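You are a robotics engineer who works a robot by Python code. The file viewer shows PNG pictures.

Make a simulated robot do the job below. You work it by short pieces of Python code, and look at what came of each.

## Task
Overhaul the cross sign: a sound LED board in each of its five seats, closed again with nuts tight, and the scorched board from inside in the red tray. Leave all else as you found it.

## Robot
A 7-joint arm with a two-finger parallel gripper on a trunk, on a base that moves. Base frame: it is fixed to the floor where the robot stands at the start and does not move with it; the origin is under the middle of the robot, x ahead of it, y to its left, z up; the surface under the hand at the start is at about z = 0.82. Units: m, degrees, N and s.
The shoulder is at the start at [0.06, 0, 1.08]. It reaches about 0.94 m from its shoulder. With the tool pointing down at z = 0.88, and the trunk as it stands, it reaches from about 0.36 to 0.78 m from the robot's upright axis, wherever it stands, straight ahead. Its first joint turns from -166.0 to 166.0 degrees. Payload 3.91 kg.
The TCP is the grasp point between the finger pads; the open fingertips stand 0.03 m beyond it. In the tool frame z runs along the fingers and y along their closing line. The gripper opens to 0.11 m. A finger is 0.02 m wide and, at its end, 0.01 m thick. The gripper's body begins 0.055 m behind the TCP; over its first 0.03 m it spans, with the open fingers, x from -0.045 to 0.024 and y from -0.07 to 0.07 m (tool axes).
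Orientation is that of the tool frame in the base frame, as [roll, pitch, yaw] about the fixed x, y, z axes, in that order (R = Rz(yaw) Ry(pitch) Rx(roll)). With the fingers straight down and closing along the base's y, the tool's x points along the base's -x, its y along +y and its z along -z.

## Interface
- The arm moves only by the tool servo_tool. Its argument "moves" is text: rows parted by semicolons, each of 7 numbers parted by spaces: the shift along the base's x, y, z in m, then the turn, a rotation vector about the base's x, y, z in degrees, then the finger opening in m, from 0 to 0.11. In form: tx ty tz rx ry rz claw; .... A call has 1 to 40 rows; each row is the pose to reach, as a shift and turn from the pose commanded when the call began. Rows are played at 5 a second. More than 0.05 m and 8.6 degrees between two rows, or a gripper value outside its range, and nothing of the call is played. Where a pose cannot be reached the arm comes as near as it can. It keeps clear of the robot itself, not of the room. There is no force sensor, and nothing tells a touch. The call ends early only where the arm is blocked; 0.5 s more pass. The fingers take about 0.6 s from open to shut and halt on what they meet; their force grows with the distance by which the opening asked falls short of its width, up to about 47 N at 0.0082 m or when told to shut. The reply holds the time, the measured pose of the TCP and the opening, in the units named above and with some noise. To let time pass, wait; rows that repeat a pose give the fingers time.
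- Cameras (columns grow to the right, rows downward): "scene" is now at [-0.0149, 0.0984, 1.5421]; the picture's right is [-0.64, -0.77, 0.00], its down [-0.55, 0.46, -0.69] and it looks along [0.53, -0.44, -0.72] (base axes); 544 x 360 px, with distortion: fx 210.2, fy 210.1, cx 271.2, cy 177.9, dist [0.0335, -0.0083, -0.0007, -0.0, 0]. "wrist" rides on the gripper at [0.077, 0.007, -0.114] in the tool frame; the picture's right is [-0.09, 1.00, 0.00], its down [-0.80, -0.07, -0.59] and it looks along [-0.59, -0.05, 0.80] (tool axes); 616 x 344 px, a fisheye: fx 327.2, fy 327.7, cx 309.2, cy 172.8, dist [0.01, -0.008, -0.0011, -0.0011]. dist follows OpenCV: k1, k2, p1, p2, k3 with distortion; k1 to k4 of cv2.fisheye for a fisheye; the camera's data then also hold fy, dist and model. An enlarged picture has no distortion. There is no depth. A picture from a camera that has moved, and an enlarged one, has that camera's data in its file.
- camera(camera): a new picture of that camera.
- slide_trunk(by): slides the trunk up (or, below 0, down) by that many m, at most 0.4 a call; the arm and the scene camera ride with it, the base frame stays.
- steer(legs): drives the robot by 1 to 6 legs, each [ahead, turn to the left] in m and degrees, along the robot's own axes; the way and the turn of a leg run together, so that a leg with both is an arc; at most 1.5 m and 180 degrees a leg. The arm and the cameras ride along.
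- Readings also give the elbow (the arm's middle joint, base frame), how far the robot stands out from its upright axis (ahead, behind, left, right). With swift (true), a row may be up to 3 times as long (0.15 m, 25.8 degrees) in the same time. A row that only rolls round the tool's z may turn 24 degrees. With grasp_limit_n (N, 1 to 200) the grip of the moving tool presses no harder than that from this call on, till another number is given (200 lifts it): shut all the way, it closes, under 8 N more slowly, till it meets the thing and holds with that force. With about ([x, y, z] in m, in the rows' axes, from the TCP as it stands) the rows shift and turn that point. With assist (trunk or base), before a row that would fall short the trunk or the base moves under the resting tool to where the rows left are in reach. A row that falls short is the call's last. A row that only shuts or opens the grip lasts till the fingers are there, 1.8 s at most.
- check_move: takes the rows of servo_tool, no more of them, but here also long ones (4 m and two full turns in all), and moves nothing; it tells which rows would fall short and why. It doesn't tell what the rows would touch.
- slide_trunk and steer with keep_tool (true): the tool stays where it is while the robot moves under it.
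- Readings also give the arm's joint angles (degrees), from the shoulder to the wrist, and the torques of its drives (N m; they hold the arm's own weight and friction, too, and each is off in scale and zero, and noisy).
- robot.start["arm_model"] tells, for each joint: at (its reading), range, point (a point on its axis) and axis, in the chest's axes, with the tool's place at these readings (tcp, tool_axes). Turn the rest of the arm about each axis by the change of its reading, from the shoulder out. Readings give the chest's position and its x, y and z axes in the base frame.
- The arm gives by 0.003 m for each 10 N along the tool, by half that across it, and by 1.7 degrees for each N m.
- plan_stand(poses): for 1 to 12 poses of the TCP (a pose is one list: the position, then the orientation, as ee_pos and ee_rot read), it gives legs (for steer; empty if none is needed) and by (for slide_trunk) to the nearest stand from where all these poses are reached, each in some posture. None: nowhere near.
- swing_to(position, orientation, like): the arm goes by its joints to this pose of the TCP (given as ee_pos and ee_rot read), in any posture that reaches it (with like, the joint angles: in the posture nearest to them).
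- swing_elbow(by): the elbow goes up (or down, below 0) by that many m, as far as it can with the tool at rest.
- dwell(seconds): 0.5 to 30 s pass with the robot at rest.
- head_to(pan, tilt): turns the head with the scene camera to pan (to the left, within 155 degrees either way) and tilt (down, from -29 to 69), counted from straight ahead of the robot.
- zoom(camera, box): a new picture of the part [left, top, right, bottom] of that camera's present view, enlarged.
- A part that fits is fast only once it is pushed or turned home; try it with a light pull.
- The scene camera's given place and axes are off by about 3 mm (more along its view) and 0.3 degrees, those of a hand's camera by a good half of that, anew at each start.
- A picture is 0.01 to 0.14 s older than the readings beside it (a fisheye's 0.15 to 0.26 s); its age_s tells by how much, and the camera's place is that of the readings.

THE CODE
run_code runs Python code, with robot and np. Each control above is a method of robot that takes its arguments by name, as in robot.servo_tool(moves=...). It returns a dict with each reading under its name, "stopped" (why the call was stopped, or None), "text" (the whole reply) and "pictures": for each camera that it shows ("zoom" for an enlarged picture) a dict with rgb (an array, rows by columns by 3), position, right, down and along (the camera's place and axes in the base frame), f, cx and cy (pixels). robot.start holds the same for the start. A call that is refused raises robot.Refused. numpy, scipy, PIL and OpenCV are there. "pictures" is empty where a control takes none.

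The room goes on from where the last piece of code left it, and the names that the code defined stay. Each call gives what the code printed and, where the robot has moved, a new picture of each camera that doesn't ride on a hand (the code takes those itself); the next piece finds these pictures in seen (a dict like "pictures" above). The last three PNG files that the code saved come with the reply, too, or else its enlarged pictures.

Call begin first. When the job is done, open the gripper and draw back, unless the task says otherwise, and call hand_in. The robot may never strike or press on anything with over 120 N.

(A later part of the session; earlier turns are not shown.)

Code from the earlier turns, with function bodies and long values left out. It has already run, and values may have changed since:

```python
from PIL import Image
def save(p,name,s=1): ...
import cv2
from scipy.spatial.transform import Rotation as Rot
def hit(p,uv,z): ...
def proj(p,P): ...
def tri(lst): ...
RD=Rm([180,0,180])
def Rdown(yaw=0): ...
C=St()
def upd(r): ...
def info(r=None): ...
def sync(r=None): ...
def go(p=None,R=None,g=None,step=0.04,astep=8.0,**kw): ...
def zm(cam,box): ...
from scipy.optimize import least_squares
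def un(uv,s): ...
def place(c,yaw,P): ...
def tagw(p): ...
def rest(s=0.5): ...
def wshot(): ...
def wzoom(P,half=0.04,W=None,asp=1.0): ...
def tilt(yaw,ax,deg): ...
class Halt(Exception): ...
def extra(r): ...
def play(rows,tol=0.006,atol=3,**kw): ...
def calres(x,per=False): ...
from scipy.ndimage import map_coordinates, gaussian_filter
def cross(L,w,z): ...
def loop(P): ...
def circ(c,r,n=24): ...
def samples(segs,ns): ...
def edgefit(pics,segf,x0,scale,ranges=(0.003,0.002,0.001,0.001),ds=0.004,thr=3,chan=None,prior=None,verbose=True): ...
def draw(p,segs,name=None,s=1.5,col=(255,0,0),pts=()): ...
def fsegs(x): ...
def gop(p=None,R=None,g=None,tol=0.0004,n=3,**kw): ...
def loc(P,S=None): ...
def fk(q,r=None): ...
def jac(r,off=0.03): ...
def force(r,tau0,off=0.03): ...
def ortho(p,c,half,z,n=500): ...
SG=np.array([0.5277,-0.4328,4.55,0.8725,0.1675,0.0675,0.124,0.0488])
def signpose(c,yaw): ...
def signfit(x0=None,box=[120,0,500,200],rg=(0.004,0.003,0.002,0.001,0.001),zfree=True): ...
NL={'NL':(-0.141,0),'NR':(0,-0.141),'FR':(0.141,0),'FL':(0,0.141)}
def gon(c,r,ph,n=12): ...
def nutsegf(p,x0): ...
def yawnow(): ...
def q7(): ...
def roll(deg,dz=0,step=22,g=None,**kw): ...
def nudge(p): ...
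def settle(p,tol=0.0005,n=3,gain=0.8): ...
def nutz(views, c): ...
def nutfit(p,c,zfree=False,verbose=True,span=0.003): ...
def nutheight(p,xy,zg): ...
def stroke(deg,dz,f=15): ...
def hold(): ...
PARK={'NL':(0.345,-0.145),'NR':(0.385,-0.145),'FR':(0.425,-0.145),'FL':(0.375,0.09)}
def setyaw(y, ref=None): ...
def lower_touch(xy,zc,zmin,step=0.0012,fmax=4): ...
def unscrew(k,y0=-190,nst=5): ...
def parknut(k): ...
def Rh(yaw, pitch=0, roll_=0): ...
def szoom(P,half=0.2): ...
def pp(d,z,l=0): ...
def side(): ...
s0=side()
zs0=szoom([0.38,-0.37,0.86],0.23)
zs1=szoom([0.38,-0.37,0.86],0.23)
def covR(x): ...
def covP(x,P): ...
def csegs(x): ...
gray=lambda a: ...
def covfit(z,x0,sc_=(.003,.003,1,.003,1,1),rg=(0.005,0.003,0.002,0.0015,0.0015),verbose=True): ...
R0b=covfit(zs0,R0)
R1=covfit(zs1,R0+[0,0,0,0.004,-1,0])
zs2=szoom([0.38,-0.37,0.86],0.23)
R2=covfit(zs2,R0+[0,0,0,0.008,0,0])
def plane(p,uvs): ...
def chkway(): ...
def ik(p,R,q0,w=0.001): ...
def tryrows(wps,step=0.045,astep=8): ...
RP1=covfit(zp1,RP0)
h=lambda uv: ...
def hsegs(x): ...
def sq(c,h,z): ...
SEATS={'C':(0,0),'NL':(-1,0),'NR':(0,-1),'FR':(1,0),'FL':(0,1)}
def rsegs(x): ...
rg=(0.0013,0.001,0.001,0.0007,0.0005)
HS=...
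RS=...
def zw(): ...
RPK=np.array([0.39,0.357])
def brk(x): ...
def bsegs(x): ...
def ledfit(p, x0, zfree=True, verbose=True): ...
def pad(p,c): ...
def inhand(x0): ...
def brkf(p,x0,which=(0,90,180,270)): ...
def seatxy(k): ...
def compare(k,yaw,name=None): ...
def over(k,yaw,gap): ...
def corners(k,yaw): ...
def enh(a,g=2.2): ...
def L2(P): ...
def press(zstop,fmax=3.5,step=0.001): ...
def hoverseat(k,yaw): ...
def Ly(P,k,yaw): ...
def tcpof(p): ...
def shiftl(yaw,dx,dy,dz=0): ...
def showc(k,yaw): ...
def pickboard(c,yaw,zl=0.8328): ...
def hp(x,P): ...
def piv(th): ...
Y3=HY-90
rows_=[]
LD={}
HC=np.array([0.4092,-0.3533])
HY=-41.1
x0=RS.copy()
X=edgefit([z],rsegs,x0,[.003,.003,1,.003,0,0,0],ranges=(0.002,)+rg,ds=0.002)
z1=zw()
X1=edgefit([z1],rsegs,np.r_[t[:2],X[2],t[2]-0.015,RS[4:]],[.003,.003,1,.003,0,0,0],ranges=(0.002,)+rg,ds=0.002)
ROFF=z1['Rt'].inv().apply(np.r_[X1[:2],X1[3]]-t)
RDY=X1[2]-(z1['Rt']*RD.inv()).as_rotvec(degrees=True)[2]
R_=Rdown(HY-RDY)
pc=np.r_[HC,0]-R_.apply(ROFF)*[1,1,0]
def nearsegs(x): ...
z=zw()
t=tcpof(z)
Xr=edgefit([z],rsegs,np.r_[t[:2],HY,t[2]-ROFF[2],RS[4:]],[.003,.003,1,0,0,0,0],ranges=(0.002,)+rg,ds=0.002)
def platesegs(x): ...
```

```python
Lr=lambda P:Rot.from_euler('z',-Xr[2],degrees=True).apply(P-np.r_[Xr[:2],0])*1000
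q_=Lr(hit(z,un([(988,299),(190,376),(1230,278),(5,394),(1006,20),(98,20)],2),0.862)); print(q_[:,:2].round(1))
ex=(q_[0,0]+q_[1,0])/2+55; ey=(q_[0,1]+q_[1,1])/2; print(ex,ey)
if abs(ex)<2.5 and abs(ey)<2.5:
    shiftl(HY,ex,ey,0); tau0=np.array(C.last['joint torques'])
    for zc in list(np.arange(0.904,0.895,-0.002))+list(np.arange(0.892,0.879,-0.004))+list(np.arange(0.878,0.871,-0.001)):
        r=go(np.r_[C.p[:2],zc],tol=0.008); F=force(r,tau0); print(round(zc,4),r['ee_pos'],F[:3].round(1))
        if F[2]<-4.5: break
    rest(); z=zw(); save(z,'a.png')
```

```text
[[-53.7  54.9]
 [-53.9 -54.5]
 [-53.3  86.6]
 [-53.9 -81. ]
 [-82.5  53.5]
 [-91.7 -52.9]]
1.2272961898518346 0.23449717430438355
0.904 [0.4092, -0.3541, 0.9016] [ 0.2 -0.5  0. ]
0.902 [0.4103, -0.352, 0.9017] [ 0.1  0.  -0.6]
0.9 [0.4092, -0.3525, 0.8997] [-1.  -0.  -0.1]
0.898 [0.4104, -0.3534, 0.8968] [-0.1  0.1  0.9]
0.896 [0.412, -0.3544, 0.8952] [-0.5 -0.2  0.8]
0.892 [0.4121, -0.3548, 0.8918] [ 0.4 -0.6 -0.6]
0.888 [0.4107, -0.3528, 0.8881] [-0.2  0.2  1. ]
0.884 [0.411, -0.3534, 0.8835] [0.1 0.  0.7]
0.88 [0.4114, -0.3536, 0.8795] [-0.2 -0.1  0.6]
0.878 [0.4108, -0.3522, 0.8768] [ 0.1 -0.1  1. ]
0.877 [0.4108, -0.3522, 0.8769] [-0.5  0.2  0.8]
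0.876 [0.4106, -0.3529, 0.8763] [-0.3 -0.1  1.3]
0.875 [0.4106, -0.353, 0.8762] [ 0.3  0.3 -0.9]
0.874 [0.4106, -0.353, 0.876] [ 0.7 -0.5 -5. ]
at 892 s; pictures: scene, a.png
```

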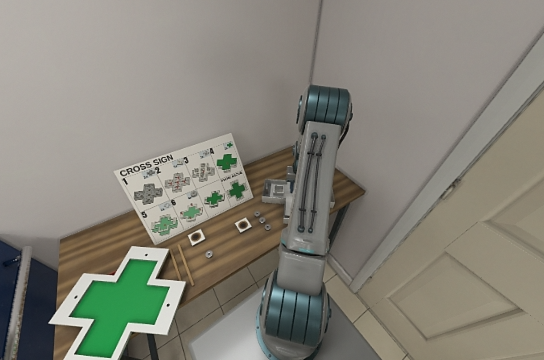

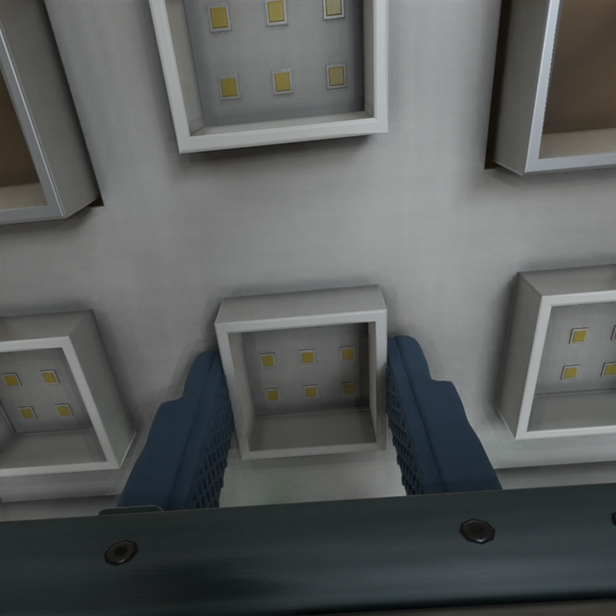

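```python
go(C.p+[0,0,0.0015]); go(g=0.058); r=rest(); go(np.r_[C.p[:2],0.95],step=0.015); r=rest(); print(r['gripper_width'],r['joint torques'])
go([0.35,-0.355,1.08],RD,g=0.11); rest(); H5=zw()
x0=RS.copy(); x0[:3]=[HC[0],HC[1],HY]; RS2=edgefit([H5],rsegs,x0,[.003,.003,1,.003,0,0,0],ranges=(0.002,)+rg,ds=0.002)
HS3=edgefit([H5],hsegs,np.r_[HC,HY,HS[3:]],[.003,.003,1,0,0,0,0],ranges=(0.002,)+rg,ds=0.003)
draw(H5,[],'a.png',1.4);
```

```text
0.0585 [0.9, -21.78, -0.76, -7.69, 0.24, 0.03, 0.15]
fit [  0.4088  -0.3536 -41.0133   0.8595   0.0857   0.0229   0.0198] n 824 med mm 0.06
fit [  0.4085  -0.3528 -41.1679   0.8617   0.1537   0.0545   0.0025] n 730 med mm 0.24
at 897 s; pictures: scene, a.png
```

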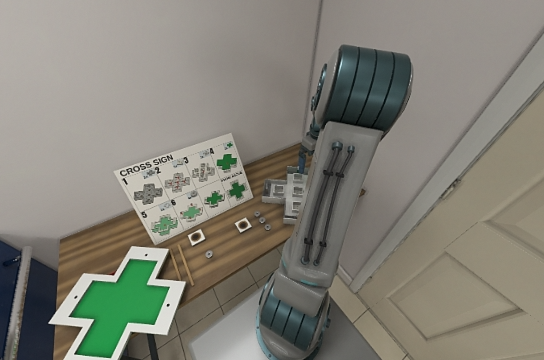

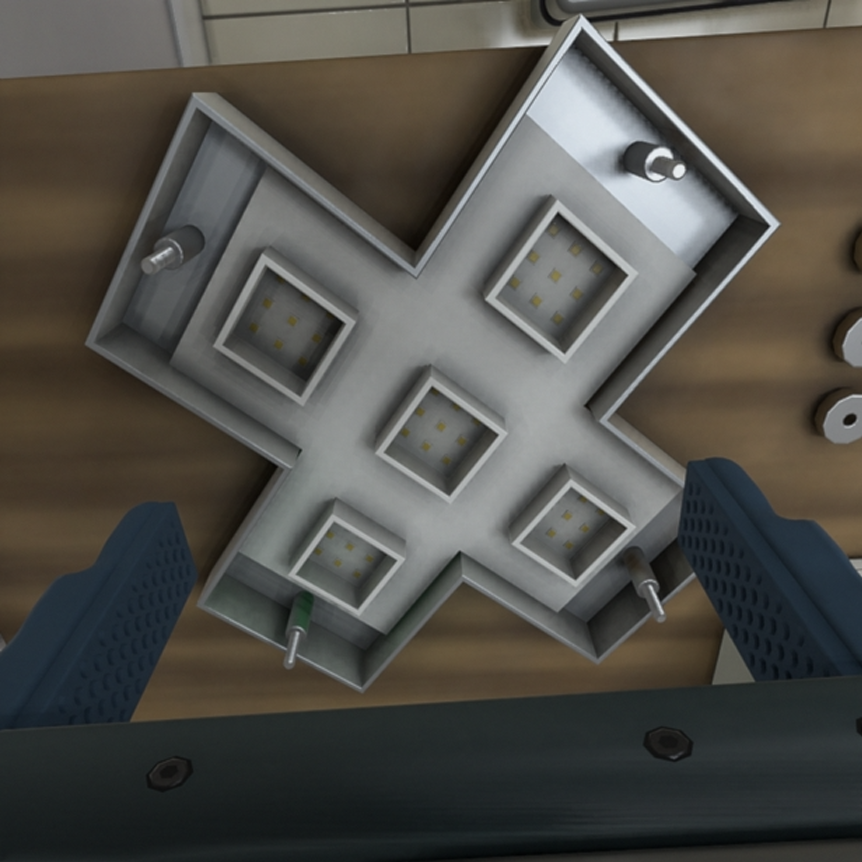

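```python
go([0.38,0.0,1.08],g=0.08); go([0.33,0.355,1.09]); rest()
x0=SG.copy(); x0[:4]=[0.3755,0.3555,-40.3,0.8565]
z,XP=signfit(x0)
ims=[]
for k,v in NL.items():
    hpos=place(XP[:2],XP[2],[v[0],v[1],0.857])[0]
    go([hpos[0]+0.045,hpos[1]-0.007,0.96]); rest()
    W=wshot(); u_,v_=proj(W,hpos); zz=tagw(zm('wrist',[u_-20,max(0,v_-20),u_+20,v_+20]))
    o=ortho(zz,hpos,0.009,0.857,300); ims.append(enh(o)); print(k,hpos,(hpos-zz['position']))
Image.fromarray(np.hstack(ims)).save('a.png'); go([0.36,0.3,1.05]);
```

```text
fit [  0.3756   0.3527 -40.4344   0.8545   0.1675   0.0675   0.124    0.0488] n 507 med mm 0.13
NL [0.2683 0.4441 0.857 ] [ 0.0332 -0.0022 -0.2156]
NR [0.2842 0.2454 0.857 ] [ 0.0313  0.0017 -0.2177]
FR [0.4829 0.2612 0.857 ] [ 0.03    0.0006 -0.2157]
FL [0.4671 0.46   0.857 ] [ 0.03    0.0018 -0.2175]
at 912 s; pictures: scene, a.png
```

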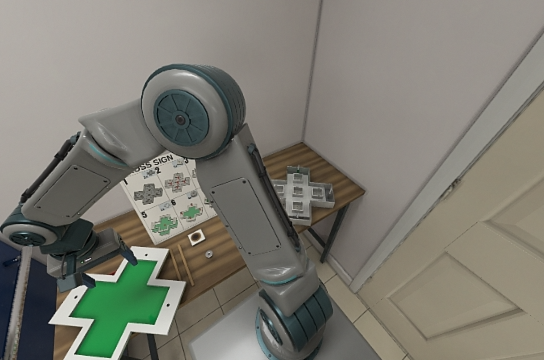

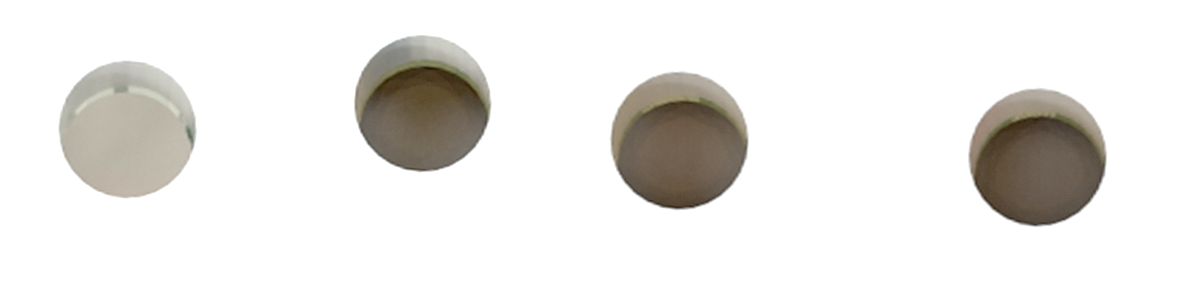

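```python
go([0.39,-0.12,1.10],g=0.026)
r=upd(robot.steer(legs=[[-0.32,0]])); print(extra(r),r['chest position'],r['chest axes'][0]); rest(); sync(); info()
TH2=-40.4+45; 
r=upd(robot.swing_to(position=[0.15,0.22,1.11],orientation=[float(a) for a in Rh(TH2,0.3).as_euler('xyz',degrees=True)],like=[27.1,103.2,98.4,143.7,-7.7,-110.3,-16.8])); print(extra(r)); rest(); info(); print(C.last['elbow'],C.last['chest position'])
C.p=np.array([0.15,0.22,1.11]); C.R=Rh(TH2,0.3)
robot.head_to(pan=10,tilt=40);
```

```text
[] [-0.34, -0.0, 1.1007] [1.0, -0.0002, -0.0006]
t 917.5 pos [0.0721, -0.1204, 1.0999] rot [-180.0, -0.2, 180.0] w 0.0264 q [49.9, 5.1, 32.6, 121.5, -3.4, 54.4, -15.4] tau [0.84, -9.72, -0.54, -9.05, 0.22, 0.02, 0.12] stop None
[]
t 922.1 pos [0.1495, 0.2204, 1.1095] rot [89.5, 0.0, 94.8] w 0.0264 q [16.8, 48.8, 69.1, 142.9, 26.7, -103.1, 44.6] tau [0.62, -15.12, 3.14, -3.53, -0.31, -0.84, 0.11] stop None
[0.0127, -0.0514, 1.3432] [-0.3417, -0.0014, 1.1007]
at 924 s; pictures: scene
```

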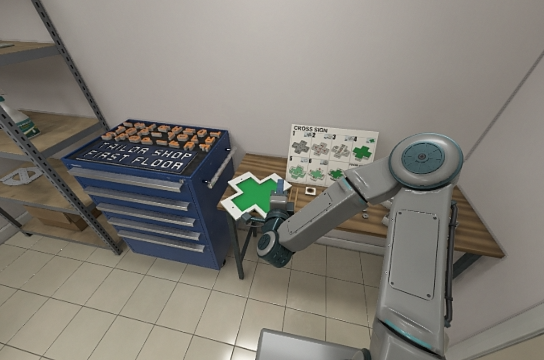

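```python
go([0.15,0.30,1.11]); r=upd(robot.slide_trunk(by=-0.125)); rest(); sync(); C.R=Rh(TH2,0.3); print(C.last['chest position'],C.last['elbow'],C.last['joint angles'])
D2=np.array([np.cos(np.radians(TH2)),np.sin(np.radians(TH2)),0]); L2v=np.array([-D2[1],D2[0],0]); CEN2=np.array([0.3757,0.3535,0])
def pp2(d,z,l=0): return CEN2-D2*(d+0.03)+L2v*l+[0,0,z]
WAY=[(pp2(0.18,0.851),C.R),(pp2(0.088,0.851),C.R),(pp2(0.088,0.96),C.R),([0.22,0.0,0.98],C.R),([0.23,-0.36,0.96],C.R),([0.29,-0.36,0.868],C.R)]
if chkway():
    go(pp2(0.19,0.93)); go(pp2(0.17,0.851),g=0.024); rest(); info(); print(C.last['elbow'])
robot.head_to(pan=20,tilt=38); zs=szoom([0.39,0.355,0.86],0.28); RP2=covfit(zs,RP1); print(RP1); draw(zs,csegs(RP2),'a.png',1.5)
robot.head_to(pan=-33,tilt=35); ZH=szoom([0.40,-0.355,0.86],0.23); save(ZH,'b.png',2)
```

```text
[-0.3415, -0.001, 0.9757] [0.0253, 0.0234, 1.2069] [2.3, 50.5, 66.0, 132.6, 32.9, -104.8, 42.8]
every row is in reach
t 929.9 pos [0.176, 0.338, 0.8514] rot [89.5, 0.2, 94.5] w 0.0235 q [-11.6, 66.2, 47.6, 120.5, 23.2, -108.4, 50.4] tau [0.95, -22.9, 4.2, -1.47, -0.24, -1.0, 0.15] stop None
[0.0671, 0.0978, 1.1068]
fit [  0.3787   0.3557 -39.9852   0.8581  -0.025    0.1526] n 552 med mm 0.15
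[  0.379    0.3558 -39.9954   0.8578  -0.0233   0.1341]
at 933 s; pictures: scene, a.png, b.png
```

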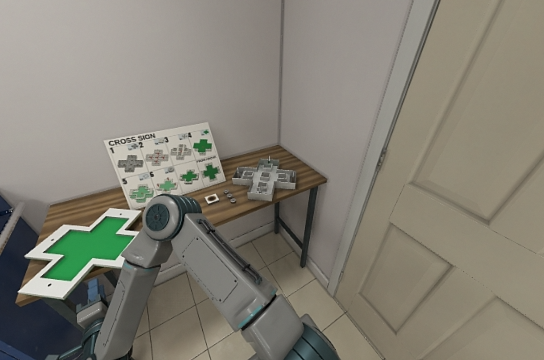

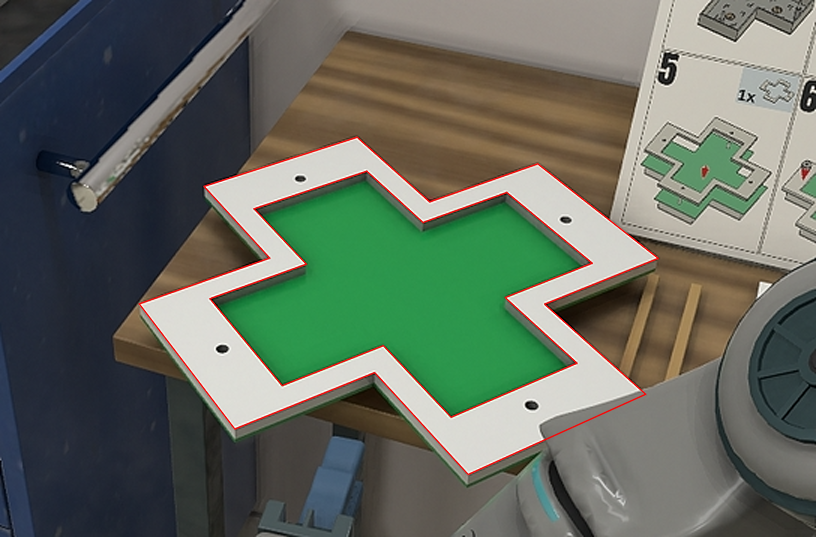

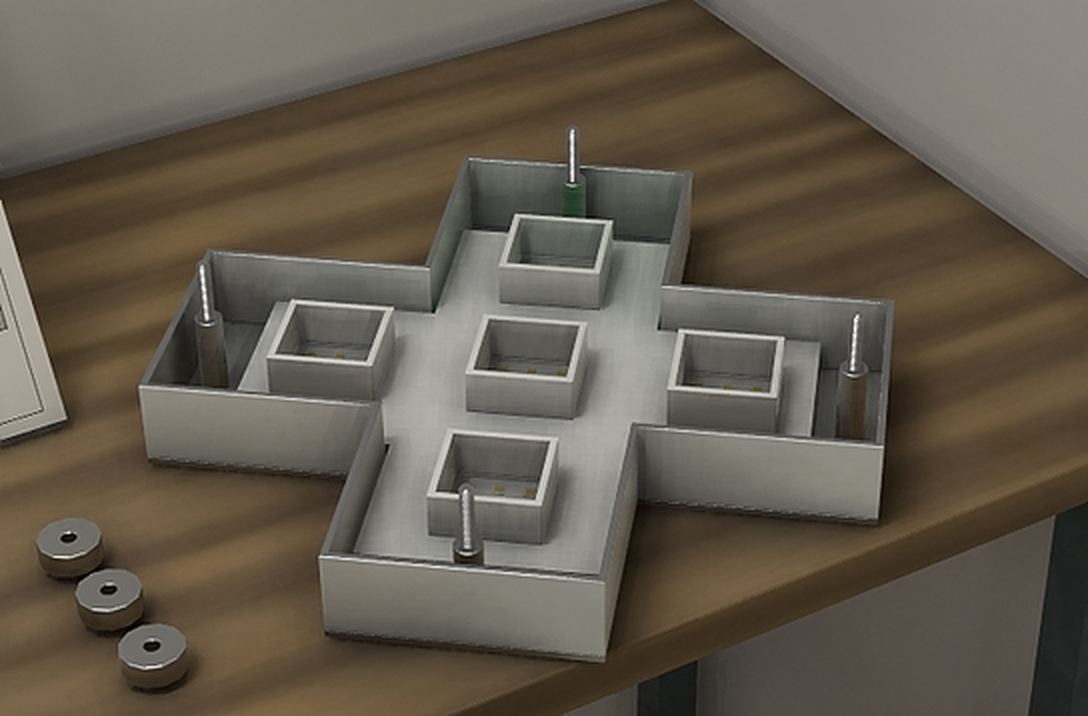

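```python
CEN2=np.array([0.376,0.355,0])
robot.head_to(pan=20,tilt=38)
go(pp2(0.11,0.8512),step=0.012); go(pp2(0.0895,0.8512),step=0.005); rest(); info()
s2=side(); zs=szoom([0.29,0.35,0.86],0.1); 
Image.fromarray(np.hstack([s0['rgb'],s2['rgb']])).save('a.png'); save(zs,'b.png',1.3)
```

```text
t 937.7 pos [0.2568, 0.3434, 0.851] rot [89.4, 0.3, 94.4] w 0.0235 q [-9.6, 66.5, 44.9, 109.1, 20.0, -95.7, 48.2] tau [1.22, -24.68, 4.14, -3.18, -0.28, -0.96, 0.18] stop None
at 938 s; pictures: scene, a.png, b.png
```

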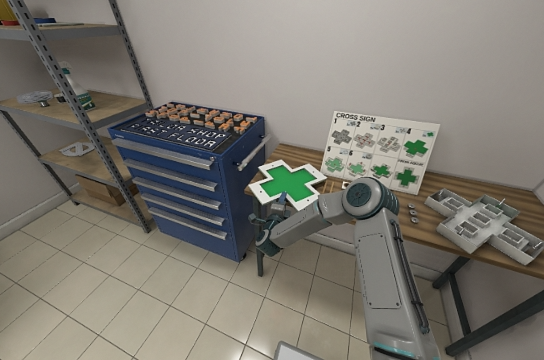

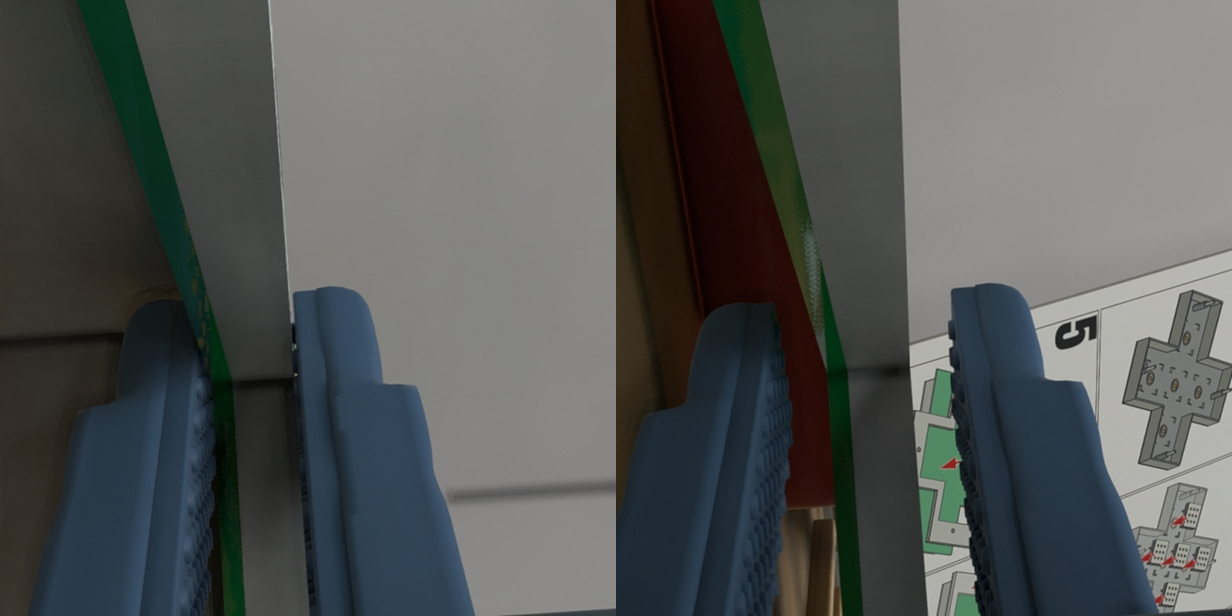

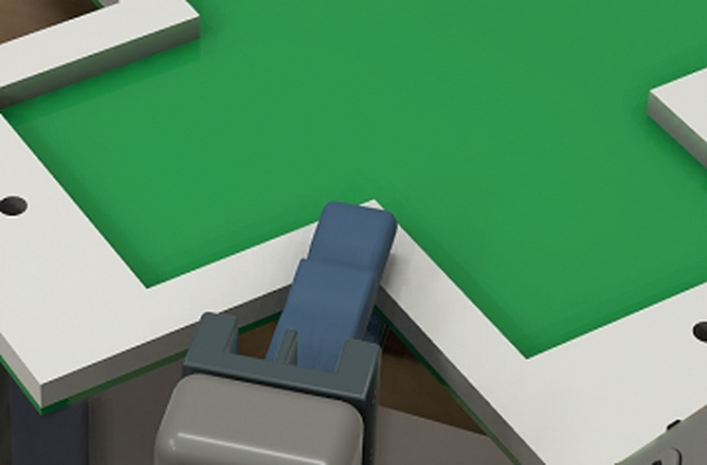

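```python
go(C.p+L2v*0.001); rest(); go(g=0.016); go(g=0.0,grasp_limit_n=200); r=rest(); info(); tauG=np.array(r['joint torques'])
s3=side()
go(C.p+[0,0,0.004],Rh(TH2,2.3),step=0.001,astep=0.5); go(C.p+[0,0,0.02],step=0.004); r=rest(); info(); print(force(r,tauG).round(1))
zs=szoom([0.39,0.355,0.88],0.28); RP3=covfit(zs,RP2+[0,0,0,0.024,0,0]); draw(zs,csegs(RP3),'b.png',1.5)
Image.fromarray(np.hstack([s0['rgb'][200:500],s3['rgb'][200:500]])).save('a.png')
```

```text
t 945.2 pos [0.2575, 0.3456, 0.8509] rot [89.7, -0.1, 94.6] w 0.0116 q [-9.5, 66.4, 45.0, 109.1, 20.0, -95.3, 48.3] tau [0.43, -23.61, 3.61, -3.38, -0.24, -0.78, 0.12] stop None
t 948.5 pos [0.257, 0.3444, 0.8735] rot [89.1, 0.1, 94.6] w 0.0116 q [-8.9, 63.8, 46.0, 110.3, 21.0, -95.0, 47.5] tau [0.91, -27.54, 4.63, -5.89, -0.93, -2.22, 0.12] stop None
[ 0.4 -1.   6.6  0.   0.  -0.2]
fit [  0.3789   0.3544 -40.1702   0.8804   0.0181  -0.0896] n 547 med mm 0.15
at 949 s; pictures: scene, b.png, a.png
```

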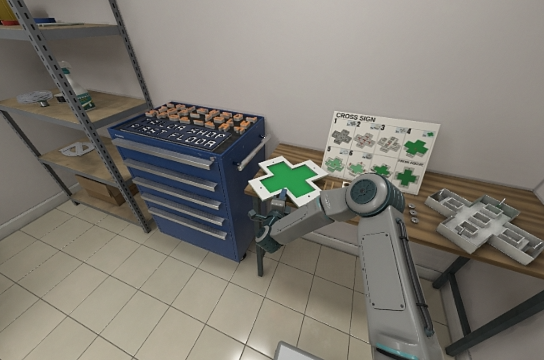

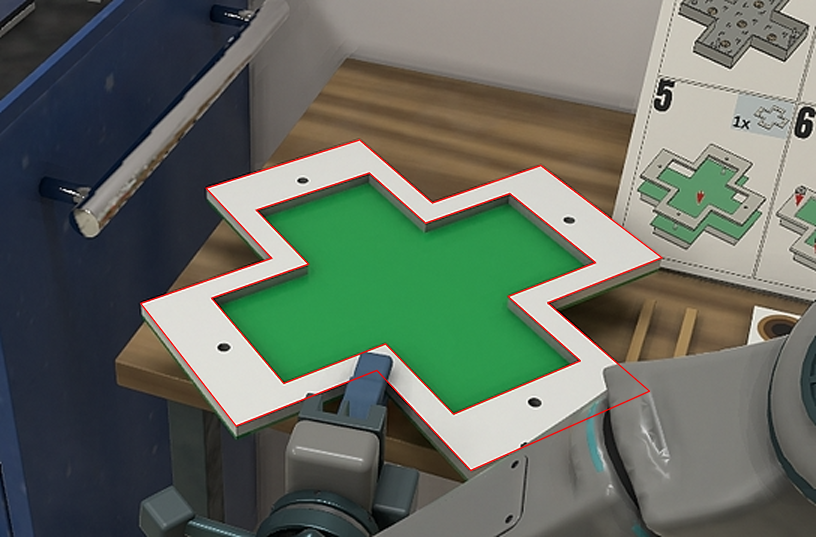

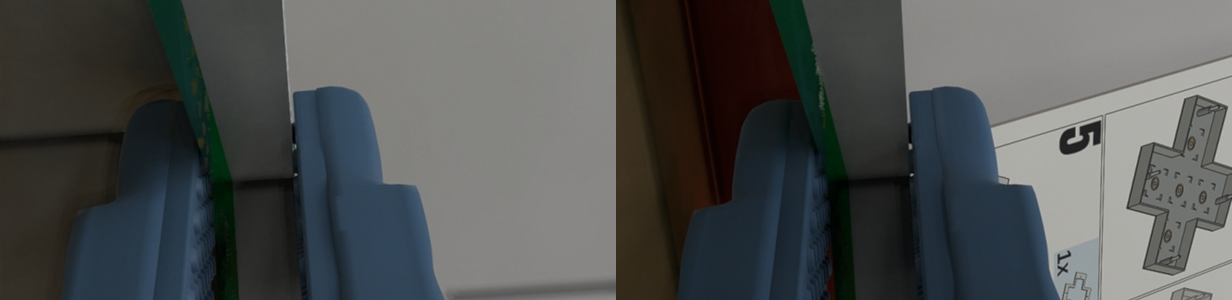

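```python
TH3=3.9; D3=np.array([np.cos(np.radians(TH3)),np.sin(np.radians(TH3)),0]); L3=np.array([-D3[1],D3[0],0])
pT=np.r_[HC,0]-D3*0.1192
go(np.r_[C.p[:2],0.955],step=0.01)
for p in ([0.23,0.2,0.96],[0.22,0.0,0.97],[0.22,-0.2,0.965],[0.23,pT[1],0.955]):
    go(p,Rh(TH3,2.3),step=0.02); print(C.last['joint angles'],C.last['elbow'],C.last['gripper_width'])
robot.head_to(pan=-33,tilt=35)
go(pT+[0,0,0.93],step=0.012); go(pT+[0,0,0.9025],step=0.006); rest(); info(); print(C.last['elbow'])
zh1=szoom([0.40,-0.355,0.86],0.23); RH=covfit(zh1,[0.4122,-0.3536,-40.6,0.910,0,0],rg=(0.008,0.005,0.003,0.002,0.0015)); draw(zh1,csegs(RH),'a.png',2)
sv=tagw(zm('wrist',[250,20,380,200])); save(sv,'b.png')
```

```text
[12.7, 45.2, 51.1, 133.5, 19.2, -91.0, 54.1] [0.006, -0.0352, 1.2292] 0.0116
[41.5, 33.7, 43.0, 144.2, -7.6, -78.6, 69.1] [-0.086, -0.1359, 1.2747] 0.0116
[62.8, 35.4, 31.0, 132.2, -42.6, -67.6, 87.7] [-0.1507, -0.21, 1.2701] 0.0116
[69.9, 44.6, 24.6, 109.0, -64.2, -62.1, 106.9] [-0.1661, -0.267, 1.2248] 0.0116
t 968.2 pos [0.2907, -0.3631, 0.9015] rot [88.7, 0.1, 93.8] w 0.0116 q [63.6, 54.6, 24.5, 99.2, -61.4, -59.3, 103.5] tau [1.1, -29.2, 3.69, -8.9, 0.62, -2.89, 0.17] stop None
[-0.1196, -0.2856, 1.1701]
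fit [  0.414   -0.3562 -41.0291   0.909   -0.1139  -0.1977] n 564 med mm 0.15
at 970 s; pictures: scene, a.png, b.png
```

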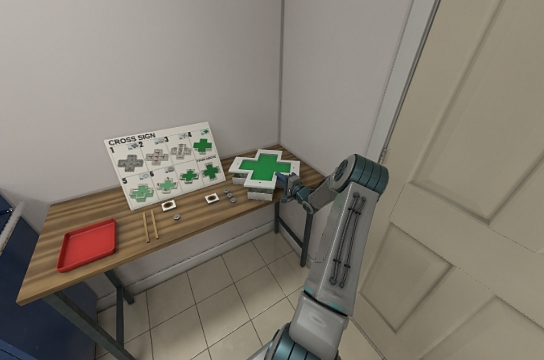

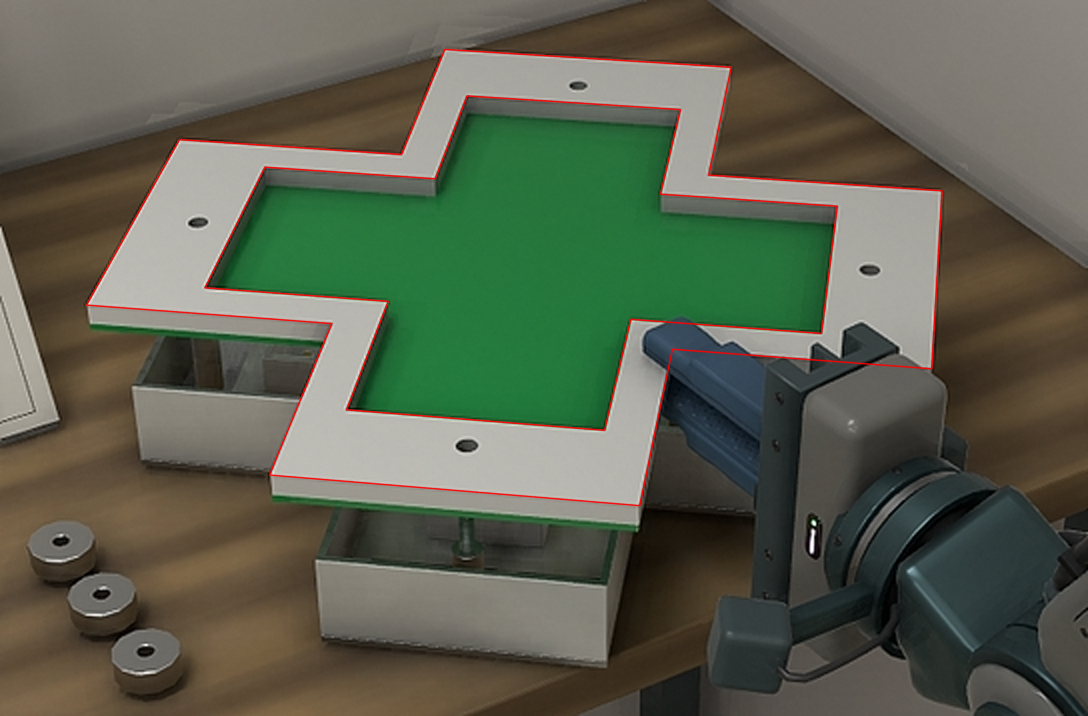

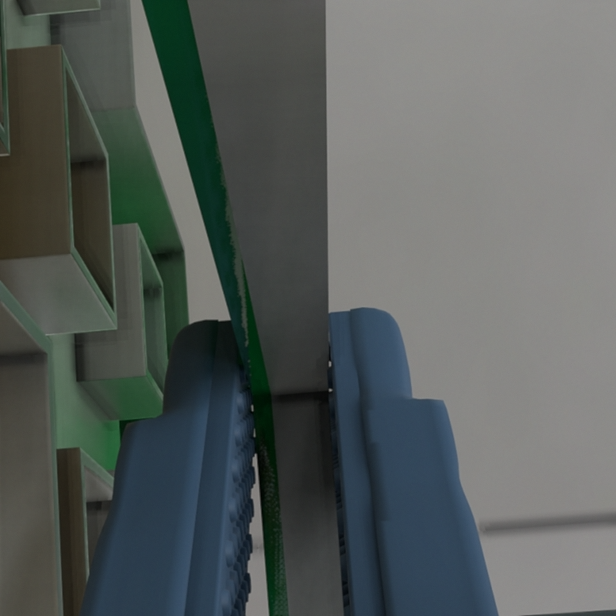

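```python
def wallsegs(x):
    cx,cy,yaw,zb=x; L,w=0.155,0.055; S=[]
    for a,b in [((-L,w,zb),(-L,-w,zb)),((-w,L,zb),(-w,0.105,zb)),((-w,L,zb+0.002),(-w,L,zb+0.024)),((-L,w,zb+0.002),(-L,w,zb+0.024)),((-L,-w,zb+0.002),(-L,-w,zb+0.024))]:
        S.append(tuple(place((cx,cy),yaw,[a,b])))
    return S
def wfit(z,x0): return edgefit([z],wallsegs,x0,[.003,.003,1,0],ranges=(0.004,0.003,0.002,0.0015,0.0015),ds=0.001,thr=2,verbose=False)
def rel(cov,h):
    d=Rot.from_euler('z',-h[2],degrees=True).apply([cov[0]-h[0],cov[1]-h[1],0])[:2]*1000; return np.r_[d,cov[2]-h[2],cov[3]]
for z_,cv in ((zs0,R0b),(zs1,R1),(zs2,R2)):
    h0=wfit(z_,[0.399,-0.369,-40.4,0.8238]); print(h0,rel(cv,h0))
print('ZH',wfit(ZH,[0.4125,-0.354,-40.7,0.8238]))
h1=wfit(zh1,[0.4125,-0.354,-40.7,0.8238]); print(h1,rel(RH,h1))
# stud tips in the open-housing picture, as a second check
tips=un([(465,488),(856,317),(573,129),(202,264)],2); TP=np.array([(-0.141,0,0),(0,-0.141,0),(0.141,0,0),(0,0.141,0)])
F=least_squares(lambda x:(proj(ZH,place(x[:2],x[2],TP)+[0,0,x[3]])-tips).ravel(),[0.412,-0.354,-40.7,0.89],x_scale=[.001,.001,1,.001]); print(F.x,F.fun.round(2))
F2=least_squares(lambda x:(proj(ZH,place(x[:2],x[2],TP)+[0,0,0.8754+0.0143])-tips).ravel(),[0.412,-0.354,-40.7],x_scale=[.001,.001,1]); print(F2.x,F2.fun.round(2))
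Image.fromarray(np.hstack([draw(zs0,wallsegs(wfit(zs0,[0.399,-0.369,-40.4,0.8238])),s=2)[330:716,60:700],draw(zh1,wallsegs(h1),s=2)[330:716,60:700]])).save('a.png')
```

```text
[  0.4012  -0.3687 -40.3166   0.8238] [-2.1393 -1.5246  0.0468  0.8754]
[  0.401   -0.3687 -40.3416   0.8238] [-1.2683 -0.9289  0.0273  0.879 ]
[  0.4011  -0.3687 -40.3515   0.8238] [-2.0811 -1.0874  0.005   0.8823]
ZH [  0.4147  -0.354  -40.7669   0.8238]
[  0.4145  -0.354  -40.8153   0.8238] [ 1.1072 -2.0518 -0.2138  0.909 ]
[  0.4167  -0.3557 -41.0338   0.8866] [-0.59  0.2   0.26 -1.07  0.16  0.39  0.26  0.52]
[  0.4128  -0.3533 -41.0308] [-0.76  0.57  1.15 -1.2   0.28 -0.17 -0.58  0.27]
at 970 s; pictures: a.png
```

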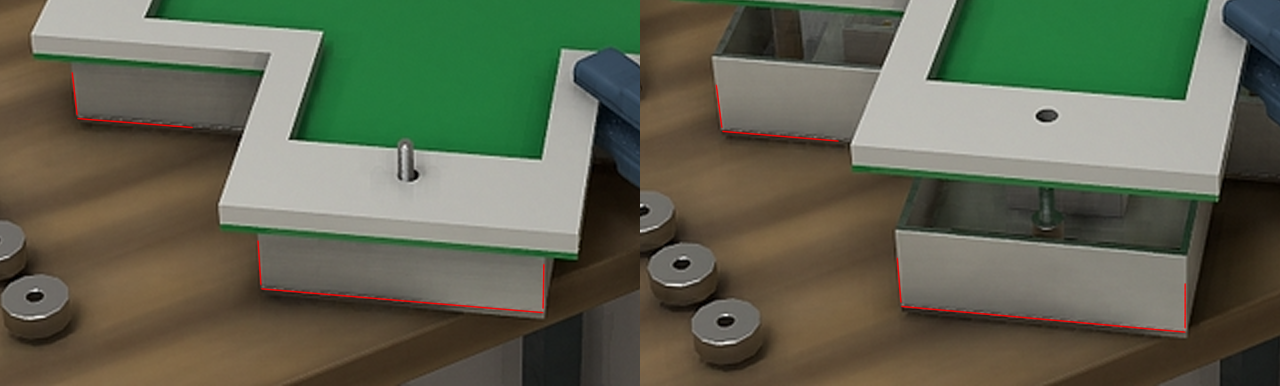

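```python
go(C.p+[-0.0006,0.002,-0.003],Rh(TH3+0.1,2.3)); r=rest(); info()
def covrel(x0):
    z=szoom([0.40,-0.355,0.86],0.23); cv=covfit(z,x0,verbose=False); h=wfit(z,h1); print('cover',cv,'rel',rel(cv,h).round(4)); return z,cv
z,RH=covrel(RH+[0,0.002,0,-0.003,0,0]); tau0=np.array(C.last['joint torques'])
for zc in np.arange(0.8975,0.884,-0.0015):
    r=go(np.r_[C.p[:2],zc],tol=0.008); F=force(r,tau0); print(round(zc,4),r['ee_pos'],r['ee_rot'],F.round(1))
    if F[2]<-2.5 or abs(F[4])>0.35: break
rest(); z,RH=covrel(np.r_[RH[:3],zc+0.008,0,0]); save(z,'a.png',2)
```

```text
t 972.6 pos [0.2908, -0.3621, 0.8998] rot [88.8, 0.1, 93.9] w 0.0116 q [63.6, 54.8, 24.5, 99.5, -61.2, -59.6, 103.0] tau [0.91, -29.29, 3.64, -8.7, 0.59, -2.91, 0.16] stop None
cover [  0.4132  -0.3546 -41.0327   0.9061  -0.1305  -0.2041] rel [-0.5623 -1.3929 -0.2376  0.9061]
0.8975 [0.2902, -0.3614, 0.895] [88.6, 0.1, 93.8] [-0.  -0.3 -0.6 -0.  -0.   0. ]
0.896 [0.2902, -0.3602, 0.8939] [88.8, 0.0, 93.9] [ 0.5 -0.   0.   0.   0.   0.1]
0.8945 [0.2891, -0.361, 0.8916] [88.8, 0.1, 94.0] [-0.8 -0.  -0.1  0.1 -0.   0.1]
0.893 [0.2901, -0.3601, 0.891] [88.8, 0.1, 94.0] [ 0.2 -0.4 -0.3 -0.1 -0.  -0. ]
0.8915 [0.2907, -0.3612, 0.8897] [88.8, 0.1, 94.0] [ 0.5 -0.4 -0.5 -0.1 -0.  -0.1]
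0.89 [0.2909, -0.361, 0.8891] [88.8, 0.1, 94.0] [-0.9 -0.6 -0.1  0.1  0.   0.2]
0.8885 [0.2898, -0.3611, 0.8873] [88.8, 0.1, 94.0] [ 1.2 -0.9 -0.7 -0.1 -0.  -0. ]
0.887 [0.29, -0.3612, 0.8847] [88.8, 0.1, 94.0] [ 1.1 -0.5 -0.8 -0.  -0.1 -0. ]
0.8855 [0.2891, -0.3617, 0.8837] [88.9, 0.2, 93.8] [-0.5  0.3  0.2 -0.1  0.1 -0.1]
cover [  0.4129  -0.3535 -40.9002   0.8919  -0.0707  -0.2011] rel [-1.4932 -0.7504 -0.1117  0.8919]
at 979 s; pictures: scene, a.png
```

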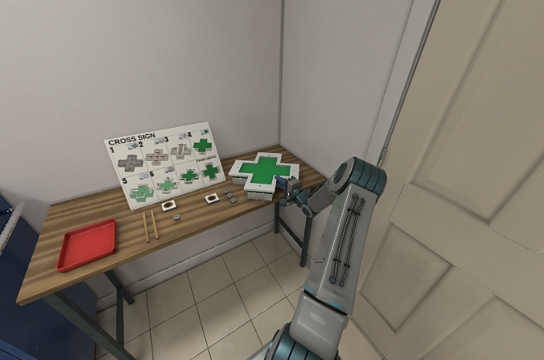

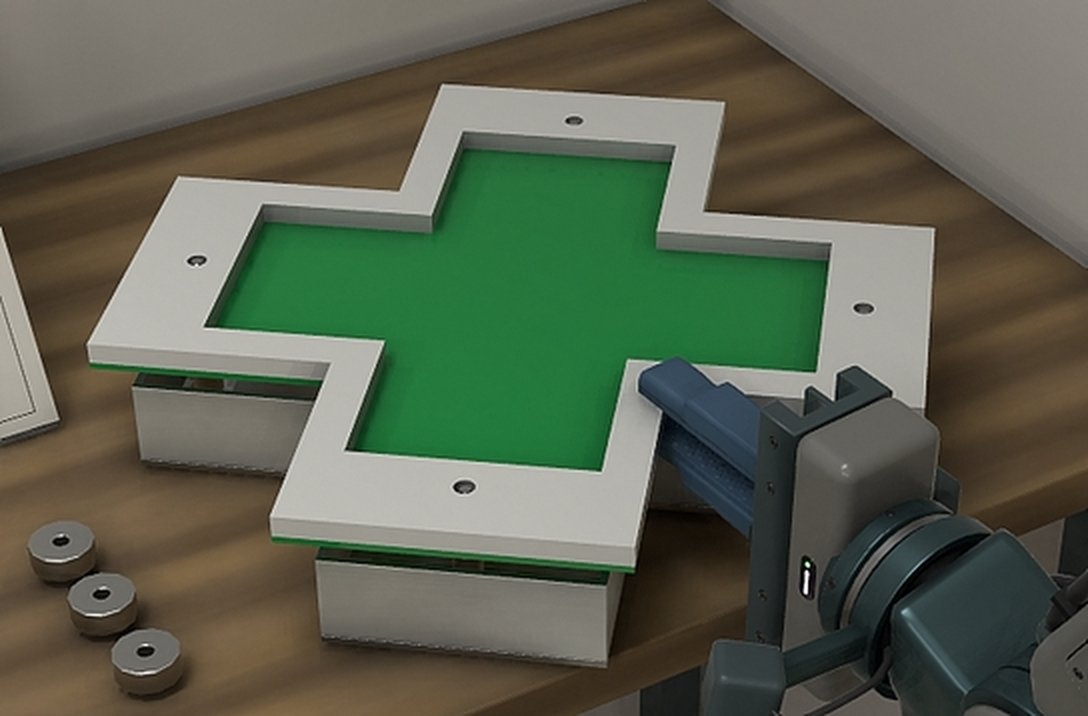

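```python
go(C.p-D3*0.0004)
for zc in np.arange(0.884,0.866,-0.0015):
    r=go(np.r_[C.p[:2],zc],tol=0.008); F=force(r,tau0); print(round(zc,4),r['ee_pos'],r['ee_rot'],F.round(1))
    if F[2]<-3: break
rest(); z,RH=covrel(np.r_[RH[:3],zc+0.007,0,0]); save(z,'a.png',1.6); s4=side(); save(s4,'b.png',0.7)
```

```text
0.884 [0.2906, -0.3604, 0.8818] [88.8, 0.1, 93.9] [-0.   0.4 -0.3 -0.  -0.  -0.1]
0.8825 [0.2902, -0.3593, 0.8806] [88.8, 0.0, 93.8] [ 0.3  0.9  0.1 -0.   0.  -0.1]
0.881 [0.2897, -0.3589, 0.8795] [88.9, 0.1, 93.9] [-1.8  0.3  0.3  0.  -0.1  0.1]
0.8795 [0.2908, -0.3604, 0.8773] [88.9, 0.1, 93.9] [ 0.4  0.2 -0.2 -0.   0.1  0. ]
0.878 [0.29, -0.3613, 0.8762] [88.9, 0.1, 93.9] [-0.4 -1.3 -0.3 -0.  -0.   0. ]
0.8765 [0.2897, -0.3612, 0.8744] [88.9, 0.1, 93.9] [ 0.4 -0.7 -0.2 -0.   0.1 -0. ]
0.875 [0.2898, -0.3613, 0.8739] [88.9, 0.1, 93.9] [-0.6  0.4 -0.6  0.  -0.1  0. ]
0.8735 [0.2916, -0.361, 0.8716] [88.9, 0.1, 93.9] [-0.  -0.3 -0.1  0.   0.1 -0. ]
0.872 [0.2897, -0.36, 0.8708] [88.9, 0.2, 93.9] [-1.9  0.   0.3  0.  -0.   0.1]
0.8705 [0.29, -0.3613, 0.8688] [88.9, 0.2, 93.9] [-0.3 -0.1 -0.2  0.   0.1 -0.1]
0.869 [0.2894, -0.3606, 0.8678] [88.7, -0.1, 93.9] [-0.3  0.4 -1.3 -0.2 -0.2 -0.2]
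0.8675 [0.2894, -0.3605, 0.8677] [88.6, -0.1, 93.8] [ 0.4  1.9 -5.1 -0.1 -0.2 -0.2]
cover [  0.4132  -0.3539 -40.818    0.8755   0.0853   0.082 ] rel [-1.0582 -0.7573 -0.042   0.8755]
at 990 s; pictures: scene, a.png, b.png
```

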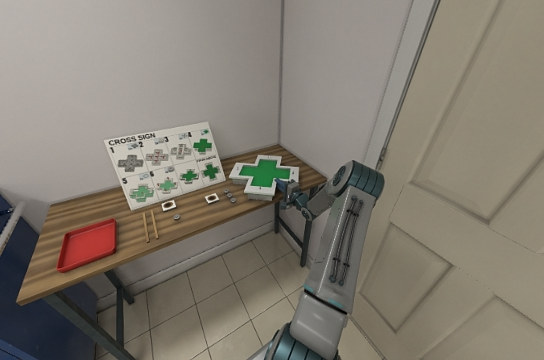

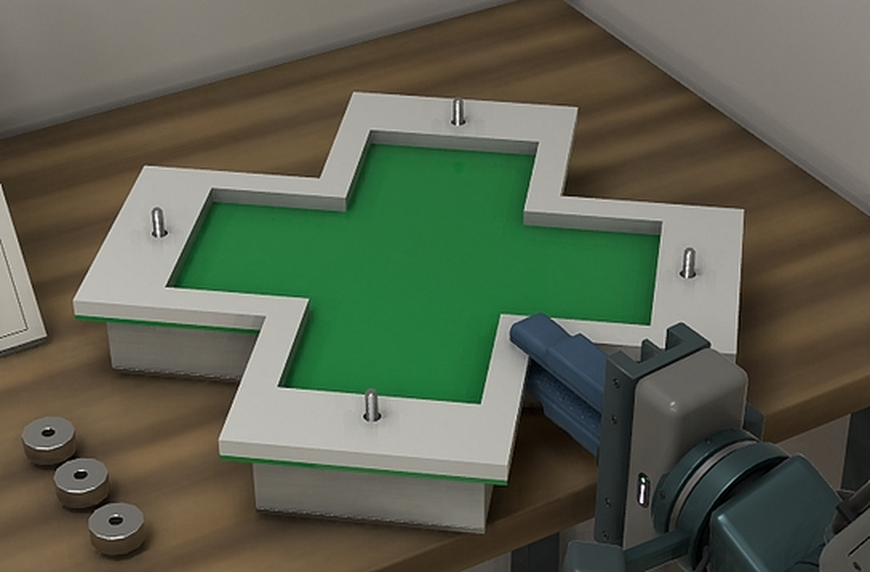

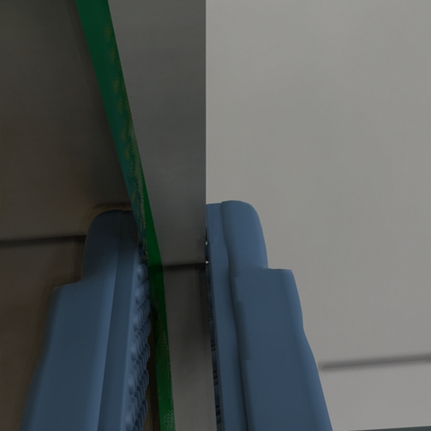

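```python
go(C.p+[0,0,0.0005],Rh(TH3+0.1,0.4),astep=0.5); go(g=0.016); go(g=0.025); r=rest(); print(r['gripper_width'])
go(C.p-D3*0.04,step=0.006); go(C.p-D3*0.09,step=0.02); go([0.15,-0.30,0.99]); rest()
z,RH=covrel(RH)
r=upd(robot.slide_trunk(by=0.115)); rest(); sync(); info(); print(C.last['chest position'])
r=upd(robot.swing_to(position=[0.07,-0.12,1.10],orientation=[180,0,180],like=[35.8,5,20,120,0,55,-15])); print(extra(r)); rest(); info(); print(C.last['elbow'])
C.p=np.array([0.07,-0.12,1.10]); C.R=RD
assert C.last['joint angles'][5]>0
r=upd(robot.steer(legs=[[0.32,0]])); print(extra(r),r['chest position'],r['chest axes'][0]); rest(); sync()
go([0.35,-0.35,1.09],RD,g=0.11); rest(); 
SG[:3]=[HC[0],HC[1],HY]; z,X=signfit(); draw(z,fsegs(X),'a.png',1.3);
```

```text
0.0247
cover [  0.4132  -0.3534 -40.7416   0.8754   0.135    0.134 ] rel [-1.2315 -0.5249  0.0664  0.8754]
t 1003.1 pos [0.1483, -0.2995, 1.104] rot [89.5, -0.1, 94.2] w 0.0247 q [76.5, 30.4, 25.6, 128.4, -63.6, -68.0, 104.8] tau [1.11, -17.62, 1.02, -5.63, 0.42, -1.31, 0.22] stop None
[-0.3411, -0.0015, 1.0917]
[]
t 1007.0 pos [0.0707, -0.1194, 1.0999] rot [-179.8, -0.2, 179.9] w 0.0247 q [44.9, 3.5, 27.2, 120.6, -2.2, 56.4, -16.4] tau [1.11, -9.75, -0.86, -9.47, 0.22, 0.01, 0.16] stop None
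[-0.2269, -0.0297, 1.4675]
[] [-0.0102, 0.0003, 1.0897] [1.0, 0.0022, -0.0014]
fit [  0.4094  -0.3542 -41.175    0.8703   0.1675   0.0675   0.124    0.0488] n 541 med mm 0.08
at 1012 s; pictures: scene, a.png
```

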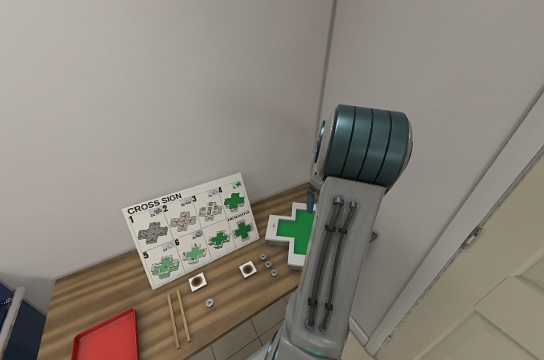

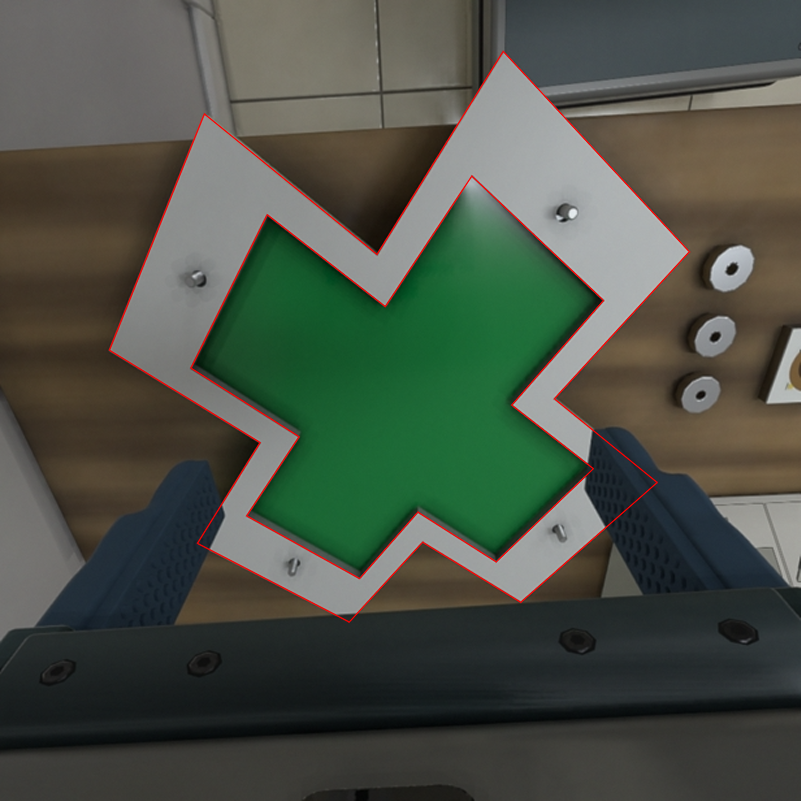

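```python
SG[:3]=X[:3]; C.yaw=0.0
def studsegs(p,x0):
    d=(np.array(p['position'])-x0[:3])[:2]; d/=np.linalg.norm(d); l=np.array([-d[1],d[0],0])
    def f(x):
        c=np.array(x[:3]); out=[(c+s*l*0.0029-[0,0,0.003],c+s*l*0.0029-[0,0,0.010]) for s in (1,-1)]
        return out+loop(circ(c,x[3],16))
    return f
def studfit(p,c,span=0.003):
    im=gaussian_filter(p['rgb'].astype(float).mean(2),1.0); gy,gx=np.gradient(im)
    x0=np.r_[c,0.002]; sf=studsegs(p,x0); sg=sf(x0); P,D=samples(sg,[14,14]+[2]*16); uv=proj(p,P); t=proj(p,P+D*0.0005)-uv; t/=np.linalg.norm(t,axis=1,keepdims=True)
    u0=proj(p,c); Jx=proj(p,c+[0.001,0,0])-u0; Jy=proj(p,c+[0,0.001,0])-u0
    g=np.arange(-span*1000,span*1000+.01,0.1); DX,DY=[a.ravel() for a in np.meshgrid(g,g)]; Q=uv[None]+(DX[:,None]*Jx+DY[:,None]*Jy)[:,None]; co=[Q[...,1],Q[...,0]]
    s=np.minimum(np.abs(-t[:,1]*map_coordinates(gx,co,order=1)+t[:,0]*map_coordinates(gy,co,order=1)),5).mean(1); j=s.argmax()
    x=np.r_[c+[DX[j]/1000,DY[j]/1000,0],0.002]; return x[:3],sf(x),s[j]
ZS=0.8885
STUD={k:loc([v[0],v[1],ZS]) for k,v in NL.items()}
ims=[]; k='FR'; c=STUD[k]; go(np.r_[c[:2],0.97],g=0.04); go(np.r_[c[:2],0.94]); ob=[]
for y in (0,-180):
    setyaw(y); rest(); z=wzoom(c,0.012); x,sg,s=studfit(z,c); print(x,s); ob.append((z,proj(z,x))); ims.append(draw(z,sg,s=1)[158:458,158:458])
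print(tri(ob))
go(np.r_[c[:2],0.96]); setyaw(0); n=np.r_[PARK['FR'],0.834]; go(np.r_[n[:2],0.96]); go(np.r_[n[:2],0.915]); ob=[]
for y in (-90,0):
    setyaw(y); rest(); z=wzoom(n,0.022); x,sg=nutfit(z,n); ob.append((z,proj(z,x[:3]))); ims.append(cv2.resize(draw(z,sg,s=1),(300,300)))
print(tri(ob))
Image.fromarray(np.hstack(ims)).save('a.png')
```

```text
[ 0.5126 -0.4451  0.8885] 3.3576093510982568
[ 0.5142 -0.4445  0.8885] 3.902119367785706
(array([ 0.5133, -0.4448,  0.8868]), [0.0003757204475355254, 0.0003757204475357039])
nut [ 0.4253 -0.1466  0.834   8.508 ] score 3.1
nut [ 0.4245 -0.1457  0.834   8.5806] score 3.9
(array([ 0.4249, -0.1461,  0.834 ]), [0.000545217610261887, 0.0005452176102620014])
at 1030 s; pictures: scene, a.png
```

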